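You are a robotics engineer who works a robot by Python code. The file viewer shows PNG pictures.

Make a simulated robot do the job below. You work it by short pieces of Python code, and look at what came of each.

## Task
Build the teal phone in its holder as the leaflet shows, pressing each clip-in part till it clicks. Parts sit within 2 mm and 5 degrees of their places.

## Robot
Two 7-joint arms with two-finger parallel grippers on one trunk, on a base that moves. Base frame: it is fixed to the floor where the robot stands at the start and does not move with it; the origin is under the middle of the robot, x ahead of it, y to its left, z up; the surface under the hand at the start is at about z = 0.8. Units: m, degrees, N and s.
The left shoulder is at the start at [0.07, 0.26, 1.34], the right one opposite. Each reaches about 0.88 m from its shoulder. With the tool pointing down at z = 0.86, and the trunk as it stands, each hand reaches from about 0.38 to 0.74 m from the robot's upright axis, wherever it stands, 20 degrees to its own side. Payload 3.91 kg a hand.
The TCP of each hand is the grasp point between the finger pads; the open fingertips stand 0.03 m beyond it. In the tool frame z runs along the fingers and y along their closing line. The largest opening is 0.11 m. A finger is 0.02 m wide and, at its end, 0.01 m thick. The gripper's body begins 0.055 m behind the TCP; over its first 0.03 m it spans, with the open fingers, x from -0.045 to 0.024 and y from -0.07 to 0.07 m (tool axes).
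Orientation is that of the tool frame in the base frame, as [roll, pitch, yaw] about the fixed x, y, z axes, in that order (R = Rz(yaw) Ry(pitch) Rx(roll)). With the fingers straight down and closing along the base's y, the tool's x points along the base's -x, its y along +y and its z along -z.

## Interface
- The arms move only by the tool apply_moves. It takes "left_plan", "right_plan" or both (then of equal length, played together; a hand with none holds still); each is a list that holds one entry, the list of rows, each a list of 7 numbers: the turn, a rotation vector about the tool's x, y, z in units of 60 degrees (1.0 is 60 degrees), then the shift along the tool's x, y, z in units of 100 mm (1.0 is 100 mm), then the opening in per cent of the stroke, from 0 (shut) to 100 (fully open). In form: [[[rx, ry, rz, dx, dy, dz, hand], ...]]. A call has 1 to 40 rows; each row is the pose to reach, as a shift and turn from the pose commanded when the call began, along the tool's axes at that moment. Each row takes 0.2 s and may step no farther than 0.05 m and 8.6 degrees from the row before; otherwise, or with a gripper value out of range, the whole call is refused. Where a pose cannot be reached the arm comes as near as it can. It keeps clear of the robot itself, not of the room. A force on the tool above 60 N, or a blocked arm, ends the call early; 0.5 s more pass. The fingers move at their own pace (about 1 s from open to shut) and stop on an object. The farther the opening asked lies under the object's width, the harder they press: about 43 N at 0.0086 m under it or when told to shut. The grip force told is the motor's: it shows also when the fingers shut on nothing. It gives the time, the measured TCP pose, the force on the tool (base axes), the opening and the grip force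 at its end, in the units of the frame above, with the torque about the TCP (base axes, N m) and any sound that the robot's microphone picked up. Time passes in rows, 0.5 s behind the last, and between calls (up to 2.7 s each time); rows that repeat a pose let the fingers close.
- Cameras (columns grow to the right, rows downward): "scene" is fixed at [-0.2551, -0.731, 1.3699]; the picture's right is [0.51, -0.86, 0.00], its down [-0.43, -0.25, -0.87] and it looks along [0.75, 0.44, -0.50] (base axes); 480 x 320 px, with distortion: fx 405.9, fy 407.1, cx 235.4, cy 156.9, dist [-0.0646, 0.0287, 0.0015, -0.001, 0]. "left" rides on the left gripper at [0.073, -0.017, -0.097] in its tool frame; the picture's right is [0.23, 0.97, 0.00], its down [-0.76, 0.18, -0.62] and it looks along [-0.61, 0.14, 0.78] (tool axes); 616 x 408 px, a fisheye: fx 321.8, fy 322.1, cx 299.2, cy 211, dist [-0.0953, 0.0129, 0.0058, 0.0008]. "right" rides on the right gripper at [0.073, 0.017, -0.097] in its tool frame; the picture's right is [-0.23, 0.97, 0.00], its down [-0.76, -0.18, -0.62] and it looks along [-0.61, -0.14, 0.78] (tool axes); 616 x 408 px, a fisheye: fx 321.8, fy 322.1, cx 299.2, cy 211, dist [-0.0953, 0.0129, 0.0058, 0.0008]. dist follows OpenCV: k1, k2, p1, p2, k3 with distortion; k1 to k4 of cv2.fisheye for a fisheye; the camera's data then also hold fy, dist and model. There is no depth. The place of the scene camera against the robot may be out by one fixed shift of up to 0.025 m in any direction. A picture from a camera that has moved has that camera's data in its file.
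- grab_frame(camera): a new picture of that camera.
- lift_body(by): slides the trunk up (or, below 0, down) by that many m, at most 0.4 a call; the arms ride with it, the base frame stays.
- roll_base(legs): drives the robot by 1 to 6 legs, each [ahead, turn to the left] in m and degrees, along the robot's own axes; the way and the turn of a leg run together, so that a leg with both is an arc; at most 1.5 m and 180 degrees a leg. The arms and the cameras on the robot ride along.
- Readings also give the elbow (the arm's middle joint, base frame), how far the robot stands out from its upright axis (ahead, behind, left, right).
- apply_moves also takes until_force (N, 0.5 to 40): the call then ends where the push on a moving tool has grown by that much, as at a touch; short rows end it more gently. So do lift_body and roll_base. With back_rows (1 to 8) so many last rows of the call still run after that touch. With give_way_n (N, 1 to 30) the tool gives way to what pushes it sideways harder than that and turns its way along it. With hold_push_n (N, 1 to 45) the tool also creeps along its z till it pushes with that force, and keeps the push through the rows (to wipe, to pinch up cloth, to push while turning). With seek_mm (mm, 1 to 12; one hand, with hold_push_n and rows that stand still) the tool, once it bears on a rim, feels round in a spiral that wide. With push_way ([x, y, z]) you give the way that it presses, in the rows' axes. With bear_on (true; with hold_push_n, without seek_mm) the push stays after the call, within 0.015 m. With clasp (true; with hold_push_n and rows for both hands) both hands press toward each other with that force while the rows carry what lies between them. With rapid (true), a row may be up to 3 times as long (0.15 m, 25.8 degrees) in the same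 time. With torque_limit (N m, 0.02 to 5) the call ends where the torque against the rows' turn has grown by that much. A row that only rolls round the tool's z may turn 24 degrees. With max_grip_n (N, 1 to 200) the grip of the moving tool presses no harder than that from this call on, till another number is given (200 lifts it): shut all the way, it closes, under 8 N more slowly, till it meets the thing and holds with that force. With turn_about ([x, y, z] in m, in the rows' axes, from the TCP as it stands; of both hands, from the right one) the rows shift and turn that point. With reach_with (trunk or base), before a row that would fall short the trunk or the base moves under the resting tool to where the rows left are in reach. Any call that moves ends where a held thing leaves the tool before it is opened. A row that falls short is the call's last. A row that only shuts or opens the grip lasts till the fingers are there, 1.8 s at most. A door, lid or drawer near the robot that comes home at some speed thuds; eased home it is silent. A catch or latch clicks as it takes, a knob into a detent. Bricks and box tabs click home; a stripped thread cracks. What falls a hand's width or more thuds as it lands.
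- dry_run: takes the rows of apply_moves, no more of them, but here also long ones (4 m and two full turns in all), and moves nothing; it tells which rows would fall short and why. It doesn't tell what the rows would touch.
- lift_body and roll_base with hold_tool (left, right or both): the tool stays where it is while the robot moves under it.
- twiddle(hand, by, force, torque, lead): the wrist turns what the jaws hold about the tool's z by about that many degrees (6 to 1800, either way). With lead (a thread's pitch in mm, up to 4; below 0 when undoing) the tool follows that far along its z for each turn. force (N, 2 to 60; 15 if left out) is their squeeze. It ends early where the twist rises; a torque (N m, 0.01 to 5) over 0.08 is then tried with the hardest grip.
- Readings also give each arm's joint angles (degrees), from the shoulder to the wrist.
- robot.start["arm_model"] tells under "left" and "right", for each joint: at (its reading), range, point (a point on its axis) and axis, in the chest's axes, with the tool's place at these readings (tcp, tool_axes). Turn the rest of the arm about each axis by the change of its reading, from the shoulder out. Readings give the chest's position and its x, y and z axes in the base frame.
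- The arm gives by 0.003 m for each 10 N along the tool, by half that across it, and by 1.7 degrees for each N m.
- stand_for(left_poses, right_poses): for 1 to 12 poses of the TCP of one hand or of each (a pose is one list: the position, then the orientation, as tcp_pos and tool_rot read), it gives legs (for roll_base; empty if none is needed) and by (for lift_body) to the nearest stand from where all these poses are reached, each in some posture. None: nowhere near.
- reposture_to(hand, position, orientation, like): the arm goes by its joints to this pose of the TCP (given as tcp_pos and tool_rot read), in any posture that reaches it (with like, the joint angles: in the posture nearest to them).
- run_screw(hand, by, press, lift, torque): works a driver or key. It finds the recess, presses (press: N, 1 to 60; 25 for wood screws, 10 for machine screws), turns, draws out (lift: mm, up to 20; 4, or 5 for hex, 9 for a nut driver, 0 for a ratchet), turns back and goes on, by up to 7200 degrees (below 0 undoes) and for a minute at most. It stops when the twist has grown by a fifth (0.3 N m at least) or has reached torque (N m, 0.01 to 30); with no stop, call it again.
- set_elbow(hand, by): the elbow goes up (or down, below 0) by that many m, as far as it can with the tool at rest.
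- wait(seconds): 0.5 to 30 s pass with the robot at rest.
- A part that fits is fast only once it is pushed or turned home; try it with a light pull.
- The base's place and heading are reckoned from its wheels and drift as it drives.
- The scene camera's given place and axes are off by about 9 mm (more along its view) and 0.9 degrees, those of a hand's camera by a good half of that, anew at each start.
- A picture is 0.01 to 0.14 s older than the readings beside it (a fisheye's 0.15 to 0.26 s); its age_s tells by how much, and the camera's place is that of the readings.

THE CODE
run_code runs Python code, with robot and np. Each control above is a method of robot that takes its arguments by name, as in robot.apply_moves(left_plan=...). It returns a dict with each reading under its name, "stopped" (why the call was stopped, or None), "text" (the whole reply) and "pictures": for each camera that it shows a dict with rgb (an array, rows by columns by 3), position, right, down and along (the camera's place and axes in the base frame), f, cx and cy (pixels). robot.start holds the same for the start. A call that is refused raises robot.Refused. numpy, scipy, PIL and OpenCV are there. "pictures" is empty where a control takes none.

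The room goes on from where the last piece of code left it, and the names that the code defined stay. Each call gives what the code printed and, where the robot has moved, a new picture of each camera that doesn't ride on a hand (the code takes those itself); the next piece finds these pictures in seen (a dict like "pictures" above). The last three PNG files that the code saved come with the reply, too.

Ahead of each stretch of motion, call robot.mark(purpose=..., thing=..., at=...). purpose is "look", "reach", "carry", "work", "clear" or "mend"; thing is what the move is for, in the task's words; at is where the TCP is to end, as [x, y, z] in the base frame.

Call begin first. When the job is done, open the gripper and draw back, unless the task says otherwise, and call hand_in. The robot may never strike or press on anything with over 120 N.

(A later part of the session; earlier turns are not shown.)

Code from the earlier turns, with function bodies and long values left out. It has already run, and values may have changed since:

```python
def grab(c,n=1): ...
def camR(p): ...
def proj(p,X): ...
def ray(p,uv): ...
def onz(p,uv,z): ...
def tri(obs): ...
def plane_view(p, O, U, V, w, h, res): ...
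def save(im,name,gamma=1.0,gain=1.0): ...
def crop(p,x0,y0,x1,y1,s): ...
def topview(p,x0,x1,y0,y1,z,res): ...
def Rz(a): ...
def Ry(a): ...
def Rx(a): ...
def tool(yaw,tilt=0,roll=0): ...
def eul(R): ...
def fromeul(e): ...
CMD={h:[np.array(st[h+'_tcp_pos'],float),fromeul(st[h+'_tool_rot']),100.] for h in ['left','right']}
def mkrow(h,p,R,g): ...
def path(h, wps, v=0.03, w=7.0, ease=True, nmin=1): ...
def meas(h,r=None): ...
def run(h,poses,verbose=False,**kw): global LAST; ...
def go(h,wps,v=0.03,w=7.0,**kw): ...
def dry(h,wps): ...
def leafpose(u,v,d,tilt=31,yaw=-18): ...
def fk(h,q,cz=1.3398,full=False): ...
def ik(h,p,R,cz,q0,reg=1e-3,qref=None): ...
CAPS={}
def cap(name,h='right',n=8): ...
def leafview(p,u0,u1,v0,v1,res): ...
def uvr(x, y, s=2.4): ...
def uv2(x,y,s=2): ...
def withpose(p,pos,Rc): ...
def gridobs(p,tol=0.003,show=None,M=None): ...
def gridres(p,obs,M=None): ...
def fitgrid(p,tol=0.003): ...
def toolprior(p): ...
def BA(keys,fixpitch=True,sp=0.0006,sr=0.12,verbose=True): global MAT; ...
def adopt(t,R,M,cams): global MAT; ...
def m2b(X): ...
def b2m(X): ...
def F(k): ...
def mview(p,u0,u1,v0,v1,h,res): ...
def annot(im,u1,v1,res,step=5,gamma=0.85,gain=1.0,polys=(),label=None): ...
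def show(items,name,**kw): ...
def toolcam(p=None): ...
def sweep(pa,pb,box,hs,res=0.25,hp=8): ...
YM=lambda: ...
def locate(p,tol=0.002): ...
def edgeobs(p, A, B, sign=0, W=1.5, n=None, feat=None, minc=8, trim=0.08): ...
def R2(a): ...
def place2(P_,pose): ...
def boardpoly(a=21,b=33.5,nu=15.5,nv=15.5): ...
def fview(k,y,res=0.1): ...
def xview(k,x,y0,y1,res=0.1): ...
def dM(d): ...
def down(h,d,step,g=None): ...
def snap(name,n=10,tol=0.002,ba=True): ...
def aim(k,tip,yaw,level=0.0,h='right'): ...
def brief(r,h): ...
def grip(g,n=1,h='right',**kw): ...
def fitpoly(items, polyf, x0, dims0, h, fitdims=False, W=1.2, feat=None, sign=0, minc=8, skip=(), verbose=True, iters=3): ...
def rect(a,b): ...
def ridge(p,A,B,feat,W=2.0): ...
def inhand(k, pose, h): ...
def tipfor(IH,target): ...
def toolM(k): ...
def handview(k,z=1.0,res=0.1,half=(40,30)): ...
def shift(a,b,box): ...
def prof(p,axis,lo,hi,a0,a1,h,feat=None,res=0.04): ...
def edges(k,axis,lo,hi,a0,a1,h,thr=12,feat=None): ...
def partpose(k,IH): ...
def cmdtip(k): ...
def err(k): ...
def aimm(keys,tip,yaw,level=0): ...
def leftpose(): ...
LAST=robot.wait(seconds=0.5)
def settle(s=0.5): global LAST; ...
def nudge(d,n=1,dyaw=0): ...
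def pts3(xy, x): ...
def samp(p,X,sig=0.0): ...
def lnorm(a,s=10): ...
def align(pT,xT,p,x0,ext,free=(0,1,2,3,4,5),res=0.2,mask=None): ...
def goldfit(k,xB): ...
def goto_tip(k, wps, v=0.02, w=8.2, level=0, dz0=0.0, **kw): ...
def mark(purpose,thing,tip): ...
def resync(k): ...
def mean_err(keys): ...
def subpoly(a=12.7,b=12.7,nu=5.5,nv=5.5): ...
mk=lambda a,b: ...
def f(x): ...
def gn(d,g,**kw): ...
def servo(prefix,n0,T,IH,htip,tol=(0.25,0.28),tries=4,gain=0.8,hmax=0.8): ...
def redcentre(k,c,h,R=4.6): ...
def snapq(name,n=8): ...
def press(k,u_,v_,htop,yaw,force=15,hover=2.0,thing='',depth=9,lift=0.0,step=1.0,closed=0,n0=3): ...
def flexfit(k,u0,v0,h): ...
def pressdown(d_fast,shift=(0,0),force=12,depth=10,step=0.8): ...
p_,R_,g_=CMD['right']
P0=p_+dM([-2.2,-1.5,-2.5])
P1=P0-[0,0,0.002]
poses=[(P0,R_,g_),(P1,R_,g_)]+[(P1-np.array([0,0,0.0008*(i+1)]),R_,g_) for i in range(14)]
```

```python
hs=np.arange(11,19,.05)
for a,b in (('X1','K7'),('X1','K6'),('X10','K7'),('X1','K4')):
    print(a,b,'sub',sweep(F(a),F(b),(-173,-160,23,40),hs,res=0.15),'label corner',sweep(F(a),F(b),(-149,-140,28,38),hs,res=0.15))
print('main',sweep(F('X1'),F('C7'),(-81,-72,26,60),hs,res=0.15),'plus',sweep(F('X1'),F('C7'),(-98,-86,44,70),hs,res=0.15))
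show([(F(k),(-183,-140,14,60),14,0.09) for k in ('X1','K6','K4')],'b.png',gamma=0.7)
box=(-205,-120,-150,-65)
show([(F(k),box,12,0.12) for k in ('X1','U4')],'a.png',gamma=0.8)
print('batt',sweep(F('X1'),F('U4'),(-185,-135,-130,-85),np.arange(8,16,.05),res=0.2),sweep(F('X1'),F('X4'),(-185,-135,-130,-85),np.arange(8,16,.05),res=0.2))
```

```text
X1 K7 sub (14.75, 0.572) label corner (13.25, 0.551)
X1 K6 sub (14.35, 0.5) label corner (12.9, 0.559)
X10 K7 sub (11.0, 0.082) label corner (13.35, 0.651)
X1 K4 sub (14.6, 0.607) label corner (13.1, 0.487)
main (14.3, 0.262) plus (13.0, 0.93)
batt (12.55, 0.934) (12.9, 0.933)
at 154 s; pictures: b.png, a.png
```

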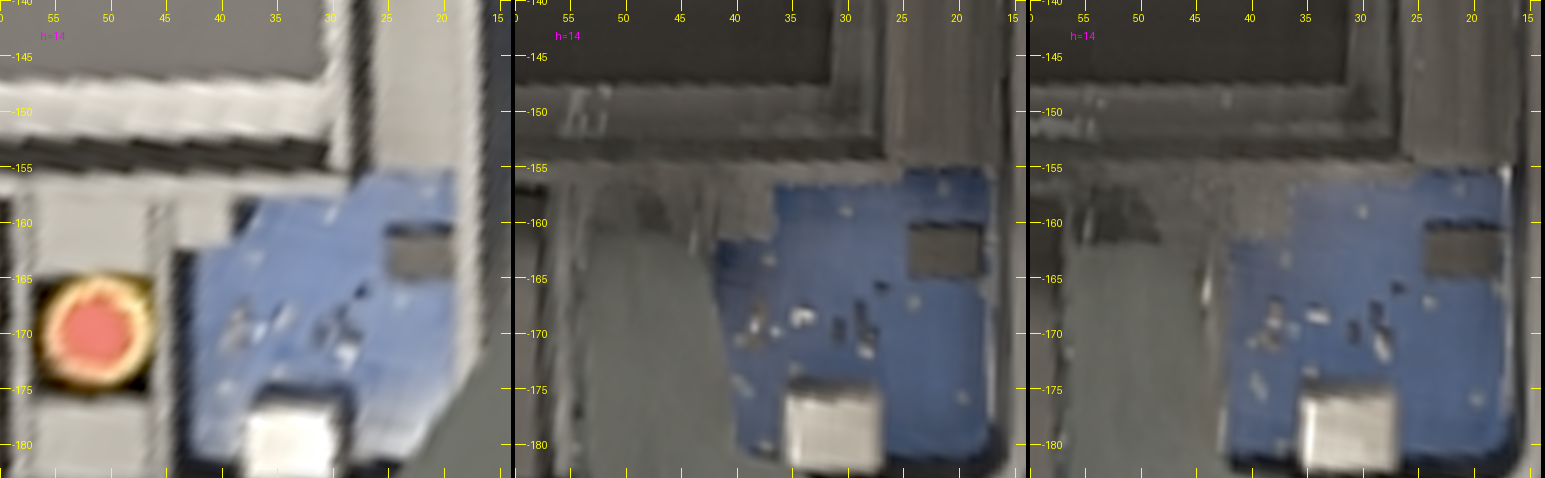

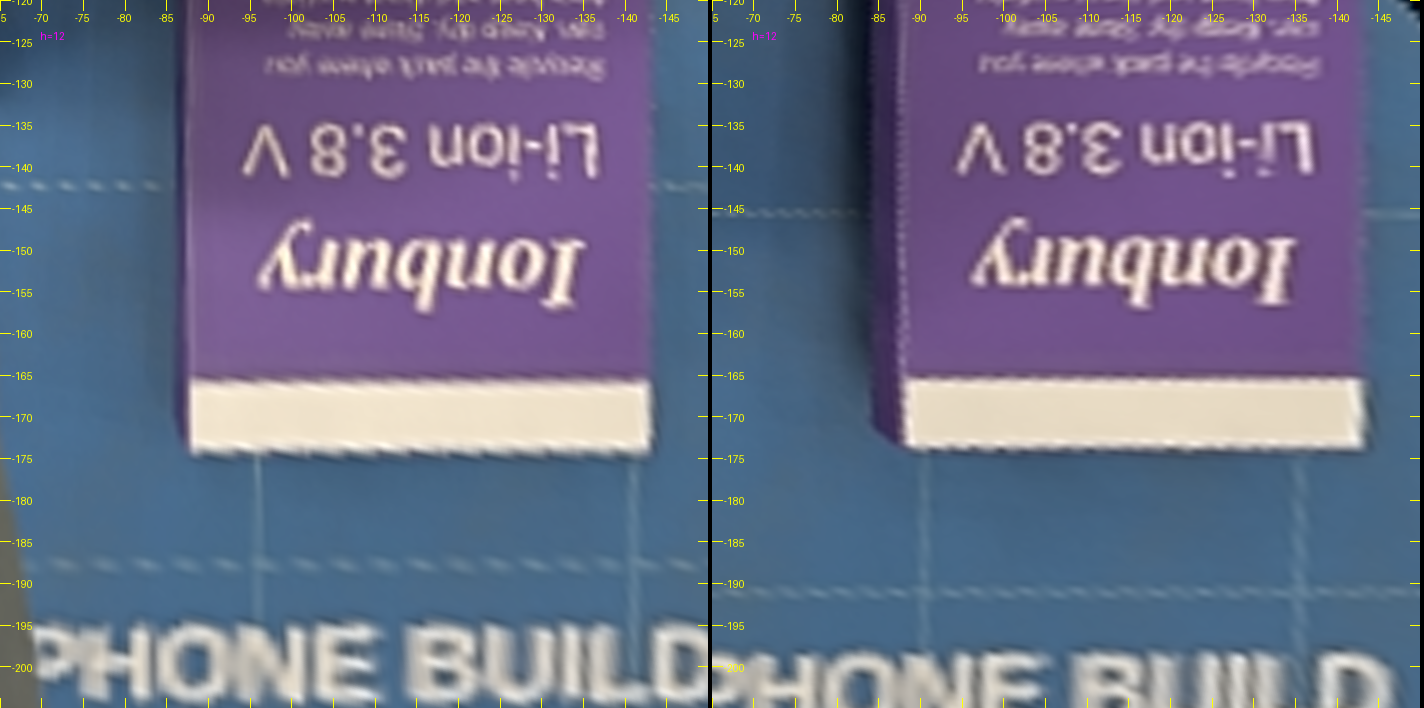

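```python
for k in ('X1','X2','X4'):
    edges(k,0,-112,-80,-135,-100,12.6,thr=8); edges(k,0,-178,-162,-135,-100,12.6); edges(k,1,-92,-82,-160,-115,12.6,thr=8); edges(k,1,-147,-138,-160,-115,12.6,thr=5,feat=[1,-1,0])
box=(-110,90,-170,-60)
show([(F(k),box,10,0.2) for k in ('V1','X8','R0')],'a.png',gamma=0.8,step=10)
```

```text
X1 u @-135..-100 h12.6 cam(-63,137): [(-106.28, -25), (-104.5, -38), (-102.07, 8), (-96.86, 11), (-96.22, -15), (-86.83, 55)]
X1 u @-135..-100 h12.6 cam(-63,137): [(-173.53, 109), (-165.32, -93)]
X1 v @-160..-115 h12.6 cam(-51,137): [(-88.08, 11), (-87.1, -57), (-85.81, 20)]
X1 v @-160..-115 h12.6 cam(-51,137): [(-142.72, 25)]
X2 u @-135..-100 h12.6 cam(-62,129): [(-106.29, -24), (-104.37, -38), (-101.96, 8), (-96.71, 10), (-95.91, -16), (-86.78, 48)]
X2 u @-135..-100 h12.6 cam(-62,129): [(-173.59, 116), (-165.37, -108)]
X2 v @-160..-115 h12.6 cam(-52,129): [(-88.02, 10), (-87.07, -60), (-85.79, 17)]
X2 v @-160..-115 h12.6 cam(-52,129): [(-142.76, 25)]
X4 u @-135..-100 h12.6 cam(-46,143): [(-106.28, -53), (-103.85, -33), (-101.47, 8), (-96.27, 28), (-94.74, -11), (-86.36, 38)]
X4 u @-135..-100 h12.6 cam(-46,143): [(-173.38, 106), (-165.28, -97)]
X4 v @-160..-115 h12.6 cam(6,143): [(-88.09, 20), (-86.93, -59)]
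X4 v @-160..-115 h12.6 cam(6,143): [(-142.73, 16)]
at 154 s; pictures: a.png
```

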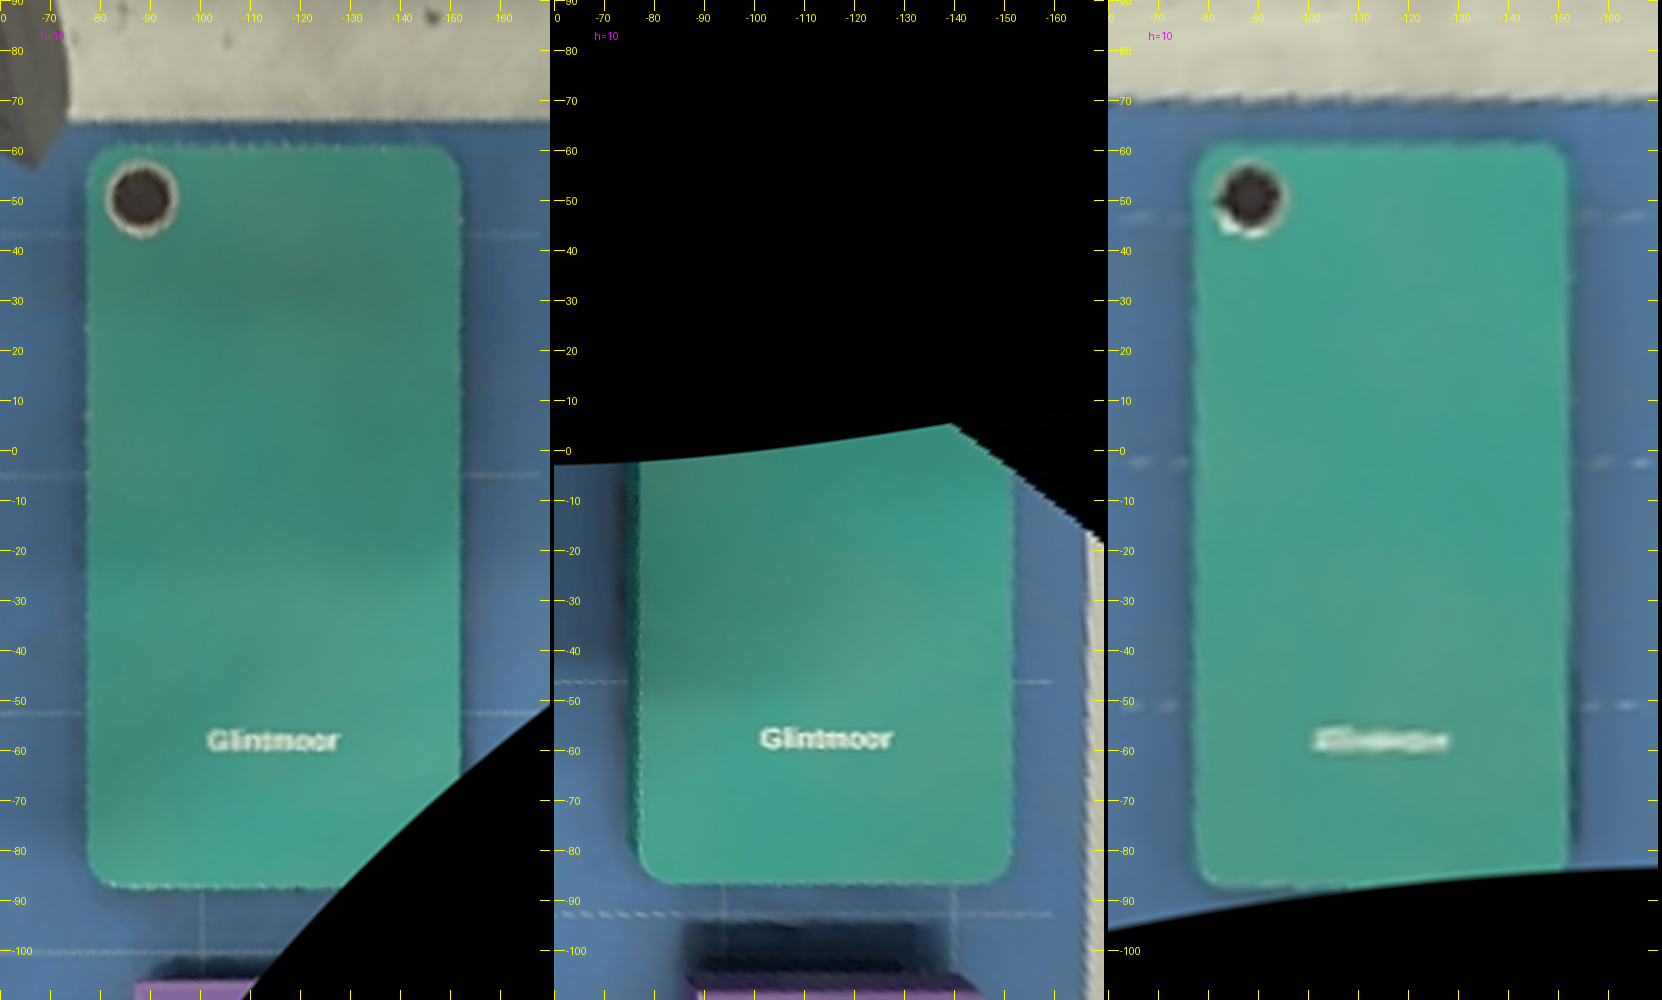

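```python
mark('reach','battery',[-139.9,-115,10.3])
r=goto_tip('X11',[(-120.1,26.9,26,90,81),(-123,8,35,90,79),(-138,-100,32,90,75),(-139.9,-115,18.5,90,75)],v=0.025); settle()
p=snapq('T1')
show([(F('T1'),(-190,-80,-160,-70),12.6,0.1)],'a.png',gamma=0.7,polys=[(place2(rect(33.7,27.75),[-139.9,-115,0]),(255,0,0))])
```

```text
t 155.9 stop None | pos [0.2734, -0.4691, 0.8559] rot [179.9, 0.1, -112.6] F [-0.1, -0.3, 1.0] M [0.02, 0.0, -0.02] w 0.0753 g 0.0 q [54.8, 76.5, -103.3, 116.1, -48.0, -26.2, 52.9]
T1 tip [-139.88 -116.19   17.61] rpy [0.17, 0.07, 90.28] n 68 rms 0.14 err [ 0.5  -0.78 -1.46]
at 156 s; pictures: scene, a.png
```

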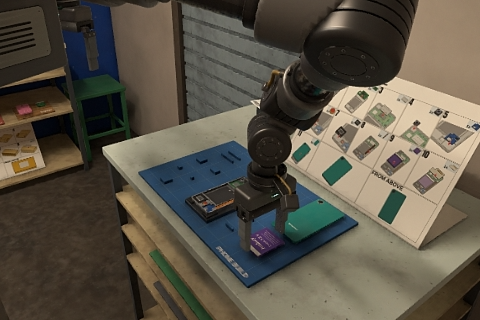

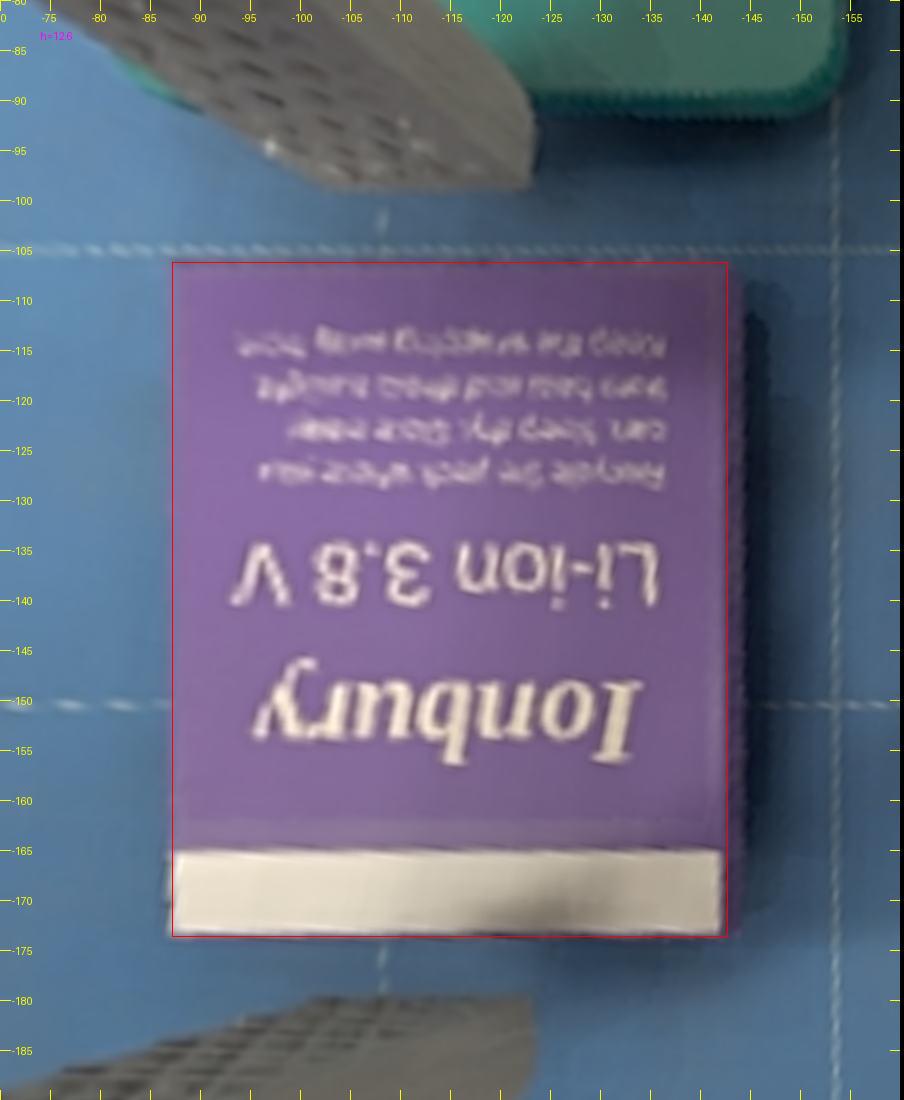

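```python
print(sweep(F('T1'),F('X1'),(-170,-112,-140,-90),np.arange(11,15,.05),res=0.2))
r=goto_tip('T1',[(-139.9,-115,10.4,90,None)],v=0.004); settle()
p=snapq('T2')
if 9.0<toolM('T2')[0][2]<11.0:
    r=grip(0,max_grip_n=14); settle(); p=snapq('T3')
    XT=np.array([-139.9,-115,180,12.9,0,0])
    xt=align(F('T2'),XT,F('T3'),XT,(-28,30,-24,24),free=(0,1,2),res=0.25)
    for k in ('T2','T3'):
        edges(k,1,-92,-82,-160,-115,12.9,thr=5,feat=[1,-1,0]); edges(k,1,-148,-138,-160,-115,12.9,thr=5,feat=[1,-1,0]); edges(k,1,-148,-82,-172,-167,12.9); edges(k,0,-178,-162,-141,-128,12.9);edges(k,0,-112,-100,-141,-128,12.9,thr=5,feat=[1,-1,0])
```

```text
(13.0, 0.938)
t 157.5 stop None | pos [0.2723, -0.4665, 0.8483] rot [179.9, 0.0, -113.1] F [0.4, 0.5, 0.3] M [0.0, 0.02, -0.04] w 0.0753 g 0.1 q [53.7, 75.6, -103.5, 115.2, -46.8, -26.6, 53.0]
T2 tip [-141.43 -114.18    9.7 ] rpy [0.2, 0.02, 89.8] n 56 rms 0.1 err [-1.03  0.04 -2.16]
t 159.1 stop None | pos [0.2724, -0.4664, 0.8485] rot [179.9, 0.1, -113.1] F [0.3, -0.2, -0.3] M [-0.01, -0.02, -0.02] w 0.0673 g 11.8 q [53.7, 75.6, -103.4, 115.2, -46.8, -26.6, 53.0]
   extra {'left_mean force': [0.12, 0.09, -0.15], 'right_mean force': [-0.06, 0.03, 0.12]}
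T3 tip [-141.47 -114.      9.81] rpy [0.25, -0.01, 89.8] n 56 rms 0.09 err [-1.07  0.22 -2.04]
align [-141.54 -114.43  179.87   12.9 ] slopes [0. 0.] rms 0.031 / 0.137
T2 v @-160..-115 h12.9 cam(-187,131): [(-87.19, -29)]
T2 v @-160..-115 h12.9 cam(-187,131): [(-143.83, 8)]
T2 v @-172..-167 h12.9 cam(-187,131): [(-142.05, 129), (-87.35, -125)]
T2 u @-141..-128 h12.9 cam(-157,131): [(-173.24, 121), (-165.12, -108)]
T2 u @-141..-128 h12.9 cam(-157,131): [(-106.02, -14)]
T3 v @-160..-115 h12.9 cam(-187,131): [(-86.59, -29)]
T3 v @-160..-115 h12.9 cam(-187,131): [(-143.4, 8)]
T3 v @-172..-167 h12.9 cam(-187,131): [(-141.52, 129), (-86.69, -112)]
T3 u @-141..-128 h12.9 cam(-157,131): [(-174.97, 118), (-166.88, -108)]
T3 u @-141..-128 h12.9 cam(-157,131): [(-107.59, -12)]
at 160 s; pictures: scene
```

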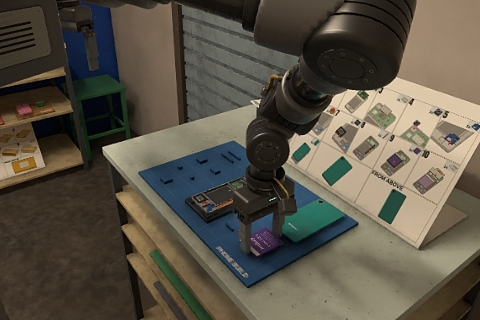

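```python
IH=inhand('T3',[-141.35,-114.45,179.85],13.3); print(IH)
TT=[-118.3,56.0,360.1]
tp_,yw=tipfor(IH,TT); yw%=360; print(tp_,yw)
mark('carry','battery',[*tp_,18.5])
r=goto_tip('T3',[(-141.4,-114,20,89.8,0),(-140,-105,34,100,0),(-129,-25,38,180,0),(-119,50,34,262,0),(tp_[0]+1.2,tp_[1]+1.5,29,yw,0),(tp_[0]+1.2,tp_[1]+1.5,23.5,yw,0)],v=0.02); settle()
p=snapq('T4'); pp=partpose('T4',IH); print('part',pp.round(2))
XT3=np.array([-141.35,-114.45,179.85,13.3,0,0])
xt=align(F('T3'),XT3,F('T4'),[*pp,0,0],(-28,28,-24,24),free=(0,1,2),res=0.25)
show([(F('T4'),(-190,-30,5,100),17.8,0.12)],'a.png',gamma=0.7)
edges('T4',1,80,90,-145,-90,18.2); edges('T4',1,80,90,-75,-58,18.2); edges('T4',0,-42,-33,70,80,18.2);edges('T4',0,-186,-174,70,80,18.2);edges('T4',0,-158,-148,74,82,17.5);edges('T4',0,-88,-78,74,82,17.5)
```

```text
[-0.45346017 -0.12531182 90.04595771  3.48604214]
[-118.17426053   55.54665822] 270.05404229198814
t 165.0 stop None | pos [0.3604, -0.3211, 0.8612] rot [180.0, -0.1, 67.2] F [0.1, 0.0, -1.1] M [-0.01, -0.03, 0.0] w 0.0673 g 11.4 q [68.5, 49.4, -110.1, 115.4, -61.3, -27.8, -95.8]
T4 tip [-116.46   54.9    23.92] rpy [0.13, 0.21, -90.14] n 90 rms 0.19 err [-0.55 -1.93 -1.62]
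part [-116.58   55.35   -0.09   27.41]
align [-116.59   55.35   -0.05   27.41] slopes [0. 0.] rms 0.033 / 0.14
T4 v @-145..-90 h18.2 cam(127,146): [(80.17, -34), (81.55, -29), (82.61, 81), (84.61, 18), (86.2, -63), (87.67, -22), (88.65, 34)]
T4 v @-75..-58 h18.2 cam(127,146): [(83.97, 79), (85.94, -91), (87.53, -23)]
T4 u @70..80 h18.2 cam(-101,146): [(-41.76, -56), (-38.75, 39), (-36.78, -55)]
T4 u @70..80 h18.2 cam(-101,146): [(-183.23, 94), (-181.22, -110), (-179.76, 50)]
T4 u @74..82 h17.5 cam(-101,146): [(-155.9, -48), (-154.75, 116), (-153.18, -18)]
T4 u @74..82 h17.5 cam(-101,146): [(-81.51, -135)]
at 166 s; pictures: scene, a.png
```

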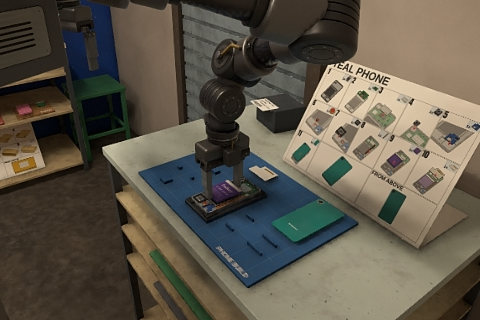

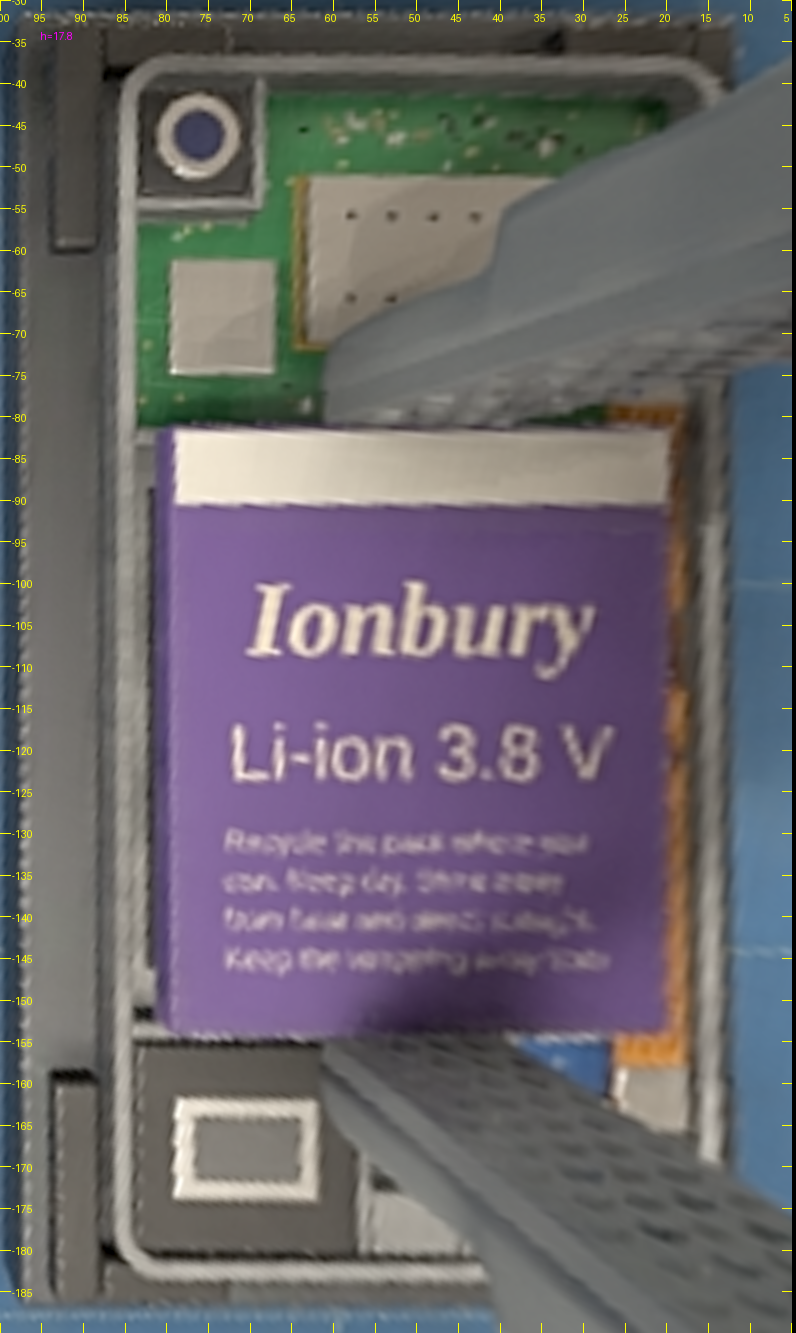

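```python
TT=[-118.2,55.8,-0.15]
gn([-1.3,0.5,-3.3],0.5)
p=snapq('T5'); pp=partpose('T5',IH); print('part',pp.round(2),LAST['right_mean force'])
k=servo('T',5,TT,IH,20.3,tol=(0.5,0.4),tries=3,gain=0.8,hmax=1.2)
```

```text
t 166.0 stop None | pos [0.3587, -0.319, 0.8585] rot [180.0, -0.2, 67.1] F [-0.2, 0.2, 0.0] M [-0.01, -0.04, 0.02] w 0.0673 g 11.5 q [67.9, 49.1, -110.1, 115.1, -60.9, -28.1, -95.8]
T5 tip [-118.06   55.94   20.55] rpy [0.11, 0.23, -90.18] n 89 rms 0.19 err [-0.86 -1.38 -1.69]
part [-118.19   56.4    -0.14   24.04] [0.15, 0.17, -0.2]
T6 step [-0.01 -0.48 -0.2 ] part [-118.     56.4    -0.14   24.1 ] tip h 20.62 err [-0.65 -0.9  -1.43] F [0.04, 0.34, -0.22]
T7 step [-0.16 -0.48 -0.25] part [-118.46   55.52   -0.13   23.74] tip h 20.25 err [-0.95 -1.3  -1.54] F [-0.32, -0.15, -0.08]
OK T7
at 168 s; pictures: scene
```

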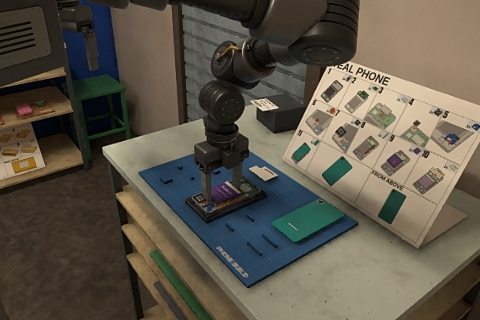

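```python
p_,R_,g_=CMD['right']
r=run('right',[(p_+dM([0.2,0.15,-1.0]),R_,g_),(p_+dM([0.35,0.2,-2.0]),R_,g_)],until_force=3); settle(); brief(LAST,'right')
p=snapq('T8'); pp=partpose('T8',IH); print('part',pp.round(2))
xt=align(F('T3'),XT3,F('T8'),[*pp,0,0],(-28,28,-24,24),free=(0,1,2),res=0.25)
```

```text
t 169.3 stop stopped in row 2 (right hand): the force on the tool changed by as much as was asked; the commanded pose now lies on the row's line, as far along as the tool got | pos [0.3608, -0.3199, 0.8578] rot [179.9, -0.1, 67.1] F [0.2, -0.2, 0.9] M [-0.02, -0.04, 0.01] w 0.0673 g 11.4 q [67.9, 49.2, -110.1, 114.8, -60.8, -28.1, -96.2]
t 169.8 stop None | pos [0.3609, -0.32, 0.8578] rot [179.9, -0.1, 67.1] F [-1.4, -0.5, 0.8] M [-0.03, -0.03, 0.02] w 0.0673 g 11.5 q [67.9, 49.2, -110.1, 114.8, -60.8, -28.0, -96.2]
   extra {'left_mean force': [-0.16, -0.32, 0.02], 'right_mean force': [0.15, 0.17, 0.55]}
T8 tip [-116.56   55.11   19.55] rpy [0.19, 0.17, -90.18] n 87 rms 0.19 err [ 0.27 -1.28 -0.21]
part [-116.69   55.57   -0.13   23.04]
align [-116.7    55.57   -0.11   23.04] slopes [0. 0.] rms 0.033 / 0.14
at 170 s; pictures: scene
```

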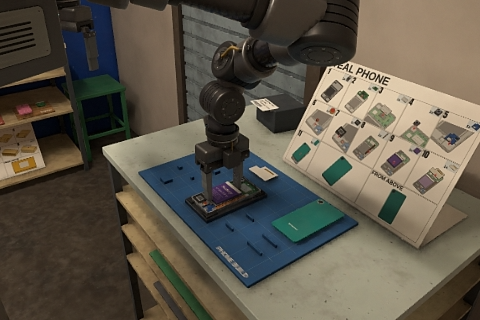

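```python
p_,R_,g_=CMD['right']
poses=[(p_+dM(d),R_,g_) for d in ([-0.5,0.1,-0.4],[-1.0,0.2,-0.7],[-1.4,0.2,-1.0],[-1.6,0.2,-1.2])]
r=run('right',poses); settle(); brief(LAST,'right')
p=snapq('T9'); pp=partpose('T9',IH); print('part',pp.round(2))
xt=align(F('T3'),XT3,F('T9'),[*pp,0,0],(-28,28,-24,24),free=(0,1,2),res=0.25)
```

```text
t 171.0 stop None | pos [0.3593, -0.3208, 0.857] rot [179.9, -0.2, 66.9] F [1.1, -0.7, 0.6] M [-0.02, 0.03, 0.04] w 0.0673 g 11.3 q [67.6, 49.2, -110.2, 114.9, -60.6, -28.4, -96.1]
t 171.5 stop None | pos [0.3592, -0.3205, 0.857] rot [179.9, -0.2, 67.0] F [0.1, -0.7, 0.9] M [-0.04, 0.01, 0.01] w 0.0673 g 11.2 q [67.6, 49.1, -110.1, 114.9, -60.7, -28.4, -96.1]
   extra {'left_mean force': [0.49, 0.09, -0.38], 'right_mean force': [1.0, -1.47, 0.8]}
T9 tip [-118.73   55.22   18.01] rpy [0.15, 0.17, -90.18] n 86 rms 0.19 err [-0.3  -1.37 -0.56]
part [-118.85   55.67   -0.14   21.5 ]
align [-118.85   55.67   -0.1    21.5 ] slopes [0. 0.] rms 0.033 / 0.14
at 172 s; pictures: scene
```

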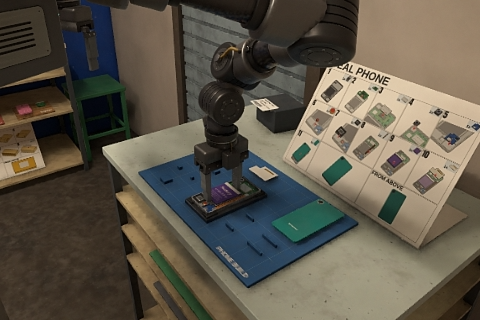

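```python
p_,R_,g_=CMD['right']
r=run('right',[(p_+dM([0.3,0,0.5]),R_,72/1.1)]); settle()
p=snapq('T10')
xt=align(F('T3'),XT3,F('T10'),[-118.5,55.7,-0.1,18.5,0,0],(-30,30,-24,24),res=0.25)
show([(F('T10'),(-190,-30,5,100),18,0.12)],'a.png',gamma=0.7)
```

```text
t 172.1 stop None | pos [0.3579, -0.3184, 0.8571] rot [-180.0, -0.2, 67.0] F [0.3, 0.9, 1.0] M [0.02, 0.01, 0.0] w 0.0722 g 0.1 q [67.6, 49.1, -110.1, 115.1, -60.8, -28.4, -95.8]
T10 tip [-119.36   55.85   18.88] rpy [0.12, 0.17, -90.16] n 86 rms 0.19 err [-1.23 -0.74 -0.19]
align [-118.67   55.65   -0.12   18.88] slopes [-0.004 -0.002] rms 0.048 / 0.135
at 173 s; pictures: scene, a.png
```

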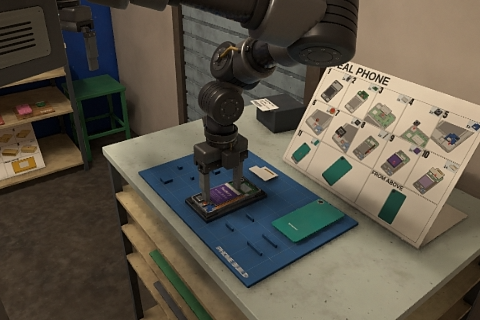

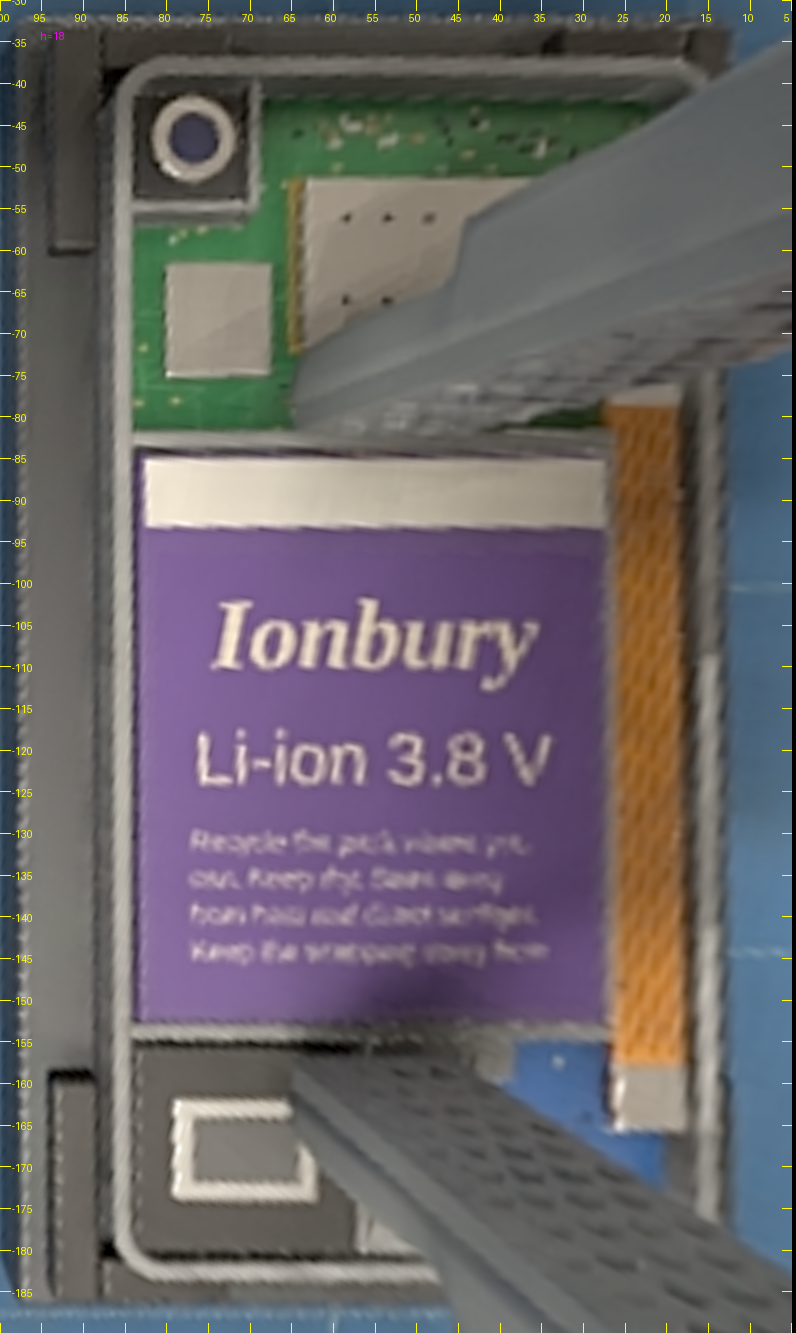

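```python
r=press('T10',-118.4,55.8,18.9,269.85,force=15,hover=2.0,thing='battery',lift=3.5,n0=4,closed=24/1.1)
settle(); brief(LAST,'right'); p=snapq('T11')
box=(-5,65,40,130)
show([(F(k),box,9,0.115) for k in ('B5','V2')],'a.png',gamma=0.9)
print('plate',sweep(F('B5'),F('V2'),(35,50,55,100),np.arange(6,13,.05),res=0.2),sweep(F('B5'),F('B1'),(35,50,55,100),np.arange(6,13,.05),res=0.2))
```

```text
t 177.3 stop stopped in row 14 (right hand): the force on the tool changed by as much as was asked; the commanded pose now lies on the row's line, as far along as the tool got | pos [0.3598, -0.3193, 0.8565] rot [-180.0, -0.2, 67.0] F [0.3, -0.9, 2.2] M [-0.06, -0.01, 0.03] w 0.024 g 0.1 q [67.5, 49.1, -109.9, 114.6, -60.8, -28.2, -96.3]
   extra {'heard': 'snap'}
t 177.8 stop None | pos [0.3597, -0.3192, 0.8565] rot [-180.0, -0.2, 67.0] F [0.0, -0.2, 2.1] M [-0.01, 0.02, -0.01] w 0.0241 g 0.1 q [67.5, 49.1, -109.9, 114.7, -60.8, -28.2, -96.3]
   extra {'left_mean force': [-0.01, -0.32, 0.21], 'right_mean force': [0.02, -0.58, 1.12]}
T11 tip [-118.03   55.63   17.94] rpy [0.07, 0.16, -90.14] n 87 rms 0.19 err [-0.04 -0.93 -0.52]
plate (9.15, 0.77) (9.1, 0.768)
at 178 s; pictures: scene, a.png
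```

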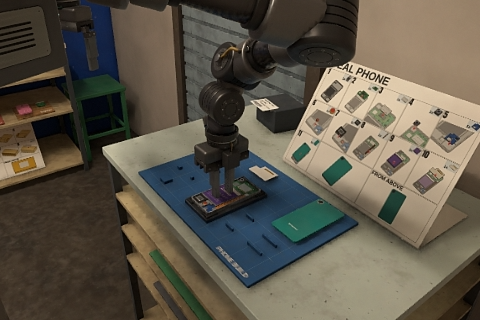

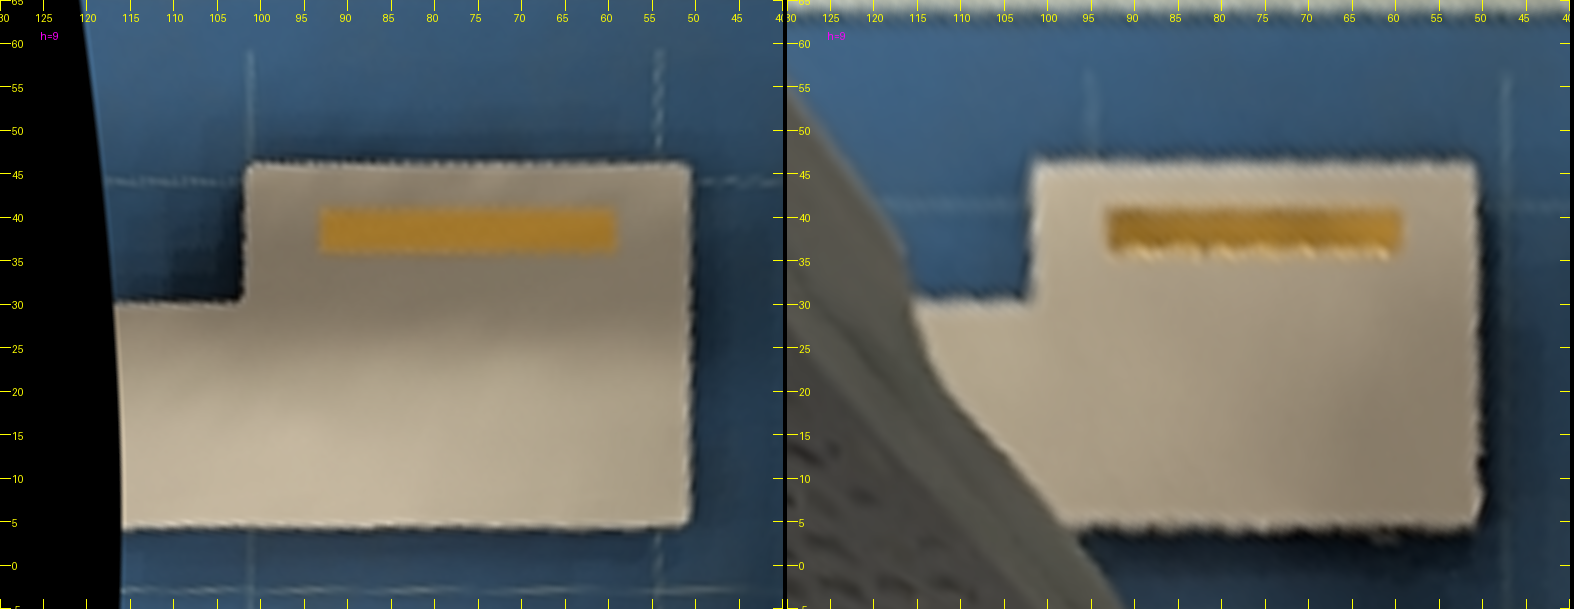

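```python
mark('reach','beige plate',[25.2,82,8])
r=goto_tip('T11',[(-118,55.6,27,270,24),(-98,59,36,270,32),(10,79,32,270,51),(25.2,82,16.5,270,51)],v=0.025); settle()
p=snapq('P1')
xp=fitpoly([F('P1')],boardpoly,[25.2,84,0],[21,33.7,16,16],9.0,True,feat=[1,0,-0.5])
show([(F('P1'),(-5,55,40,130),9,0.075)],'a.png',gamma=0.9,polys=[(place2(boardpoly(*xp[3:]),xp[:3]),(255,0,0))])
```

```text
t 180.0 stop None | pos [0.5019, -0.3522, 0.8539] rot [179.9, 0.1, 67.3] F [-0.5, 0.0, 0.7] M [0.02, -0.02, -0.02] w 0.0508 g 0.2 q [71.9, 41.5, -106.4, 84.1, -60.3, -10.7, -115.6]
P1 tip [26.   80.72 15.92] rpy [0.28, 0.03, -89.81] n 106 rms 0.21 err [ 0.76 -2.21 -1.11]
pose [25.34 84.05  0.03] dims [20.9  33.72 16.06 15.92] edges [(np.int64(0), 17, 0.0), (np.int64(1), 5, -0.01), (np.int64(2), 5, 0.0), (np.int64(3), 8, 0.01), (np.int64(4), 22, -0.0), (np.int64(5), 13, 0.0)]
at 181 s; pictures: scene, a.png
```

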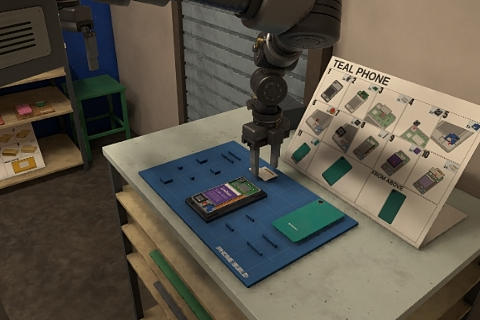

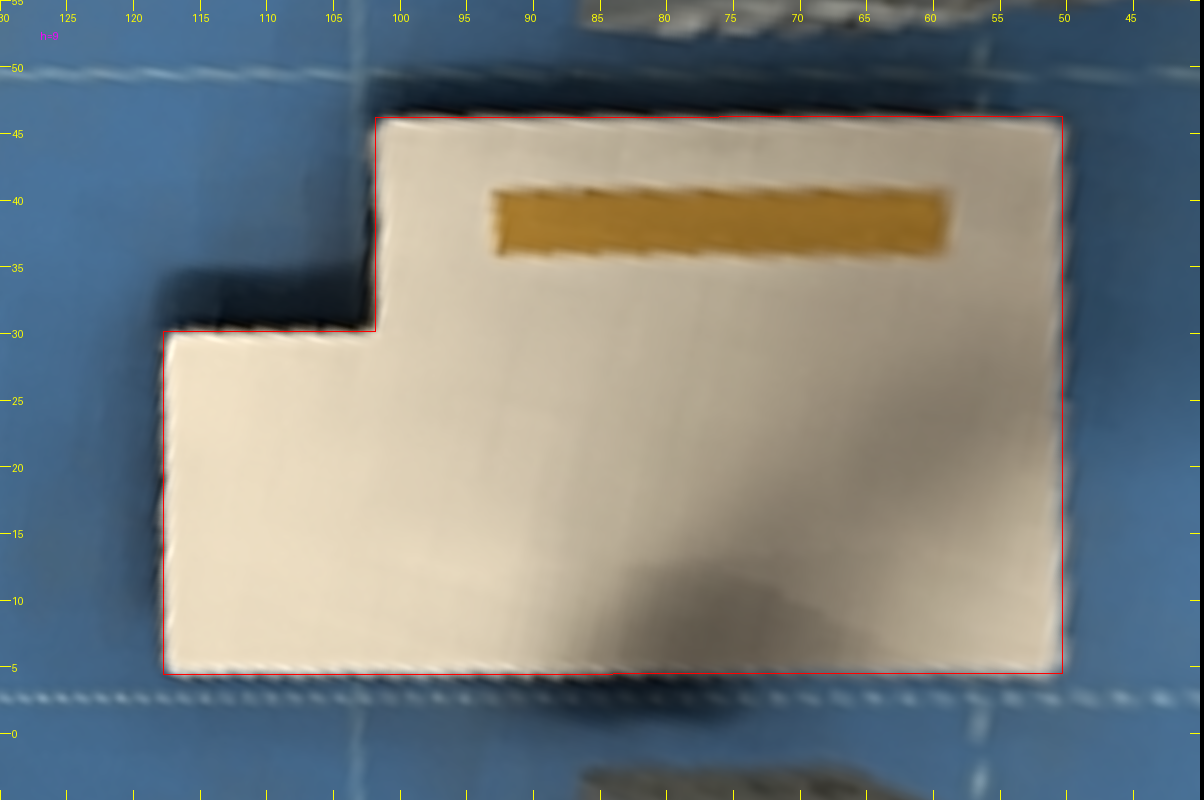

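```python
PD=xp[3:]
r=goto_tip('P1',[(25.34,82,8.3,270,None)],v=0.004); settle()
p=snapq('P2')
if 7.0<toolM('P2')[0][2]<8.35:
    r=grip(0,max_grip_n=10); settle(); p=snapq('P3')
    for k in ('P2','P3'): xp3=fitpoly([F(k)],boardpoly,xp[:3],PD,9.0,True,feat=[1,0,-0.5],W=1.8)
```

```text
t 181.6 stop None | pos [0.5017, -0.349, 0.8483] rot [179.8, 0.1, 67.3] F [-0.4, 0.3, 0.4] M [0.06, -0.02, 0.01] w 0.0508 g 0.1 q [71.1, 41.1, -106.5, 83.5, -59.7, -11.1, -115.7]
P2 tip [24.19 82.29  9.31] rpy [0.28, -0.01, -89.81] n 95 rms 0.21 err [-0.4  -1.92 -0.1 ]
at 182 s; pictures: scene
```

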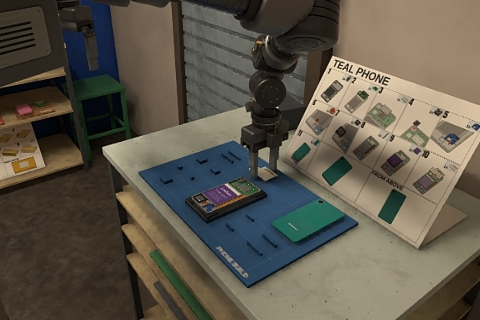

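```python
nudge([0.5,0,-1.2])
p=snapq('P2')
if 7.0<toolM('P2')[0][2]<8.35:
    r=grip(0,max_grip_n=10); settle(); p=snapq('P3')
    for k in ('P2','P3'): xp3=fitpoly([F(k)],boardpoly,xp[:3],PD,9.0,True,feat=[1,0,-0.5],W=1.8)
```

```text
t 182.6 stop None | pos [0.5035, -0.3483, 0.8468] rot [179.8, 0.1, 67.3] F [0.1, -0.2, 0.7] M [0.02, 0.0, -0.01] w 0.0508 g 0.0 q [71.0, 40.9, -106.5, 83.1, -59.5, -11.0, -115.9]
   after wait [0.5033, -0.3482, 0.8467] [-0.29, -0.14, -0.16]
P2 tip [25.   83.11  8.13] rpy [0.27, -0.01, -89.82] n 96 rms 0.21 err [-0.08 -1.1  -0.07]
t 184.3 stop None | pos [0.5036, -0.3484, 0.8471] rot [179.8, 0.1, 67.3] F [0.5, -0.2, 0.5] M [-0.03, -0.04, -0.05] w 0.0411 g 7.2 q [71.1, 40.9, -106.5, 83.1, -59.6, -10.9, -115.9]
   extra {'left_mean force': [0.06, 0.22, -0.11], 'right_mean force': [-0.07, -0.05, 0.06]}
P3 tip [25.26 83.01  8.53] rpy [0.25, 0.05, -89.85] n 91 rms 0.22 err [ 0.18 -1.2   0.32]
pose [25.34 84.02 -0.03] dims [20.89 33.73 16.03 15.91] edges [(np.int64(0), 17, 0.0), (np.int64(1), 5, -0.02), (np.int64(2), 5, 0.0), (np.int64(3), 8, 0.0), (np.int64(4), 22, 0.0), (np.int64(5), 13, 0.0)]
pose [25.29 83.49  0.07] dims [20.77 33.74 15.88 16.01] edges [(np.int64(0), 17, 0.01), (np.int64(1), 5, -0.02), (np.int64(2), 5, -0.0), (np.int64(3), 8, 0.02), (np.int64(4), 22, -0.02), (np.int64(5), 13, -0.02)]
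at 185 s; pictures: scene
```

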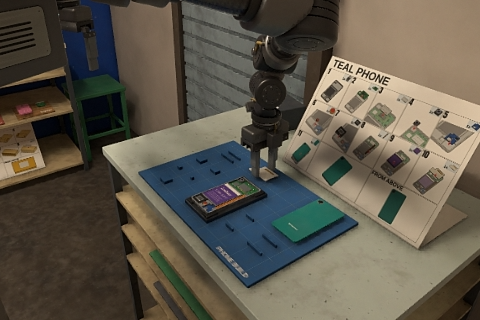

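```python
IH=inhand('P3',[25.29,83.62,0.1],9.2); print(IH)
TP=[-60.4,49.9,-0.15]
tp_,yw=tipfor(IH,TP); yw%=360; print(tp_,yw)
mark('carry','beige plate',[*tp_,18.5])
nudge([0,0,4],n=1)
p=snapq('P4'); pp=partpose('P4',IH); print('part',pp.round(2))
x=fitpoly([F('P4')],boardpoly,pp[:3],PD,pp[3],True,feat=[1,0,-0.5],W=1.8)
show([(F('P4'),(-5,55,40,130),pp[3],0.075)],'a.png',gamma=0.9,polys=[(place2(boardpoly(*PD),pp[:3]),(255,0,0))])
```

```text
[-0.60750387  0.0290807  89.94510321  0.67426743]
[-60.43008903  49.29254524] 269.9048967863812
t 185.4 stop None | pos [0.5015, -0.3492, 0.8498] rot [179.8, 0.1, 67.3] F [0.5, 1.4, 0.2] M [-0.01, -0.01, -0.01] w 0.0411 g 7.6 q [71.4, 41.3, -106.4, 83.9, -60.0, -11.0, -115.6]
   after wait [0.5016, -0.3492, 0.8497] [-0.28, -0.29, -0.48]
P4 tip [24.94 82.19 12.32] rpy [0.26, 0.04, -89.83] n 93 rms 0.22 err [-0.15 -2.02  0.11]
part [24.97 82.8   0.12 12.99]
pose [24.94 82.81  0.02] dims [20.79 33.68 15.9  15.99] edges [(np.int64(0), 17, 0.0), (np.int64(1), 5, 0.01), (np.int64(2), 5, 0.0), (np.int64(3), 8, 0.02), (np.int64(4), 22, 0.01), (np.int64(5), 13, 0.01)]
at 186 s; pictures: scene, a.png
```

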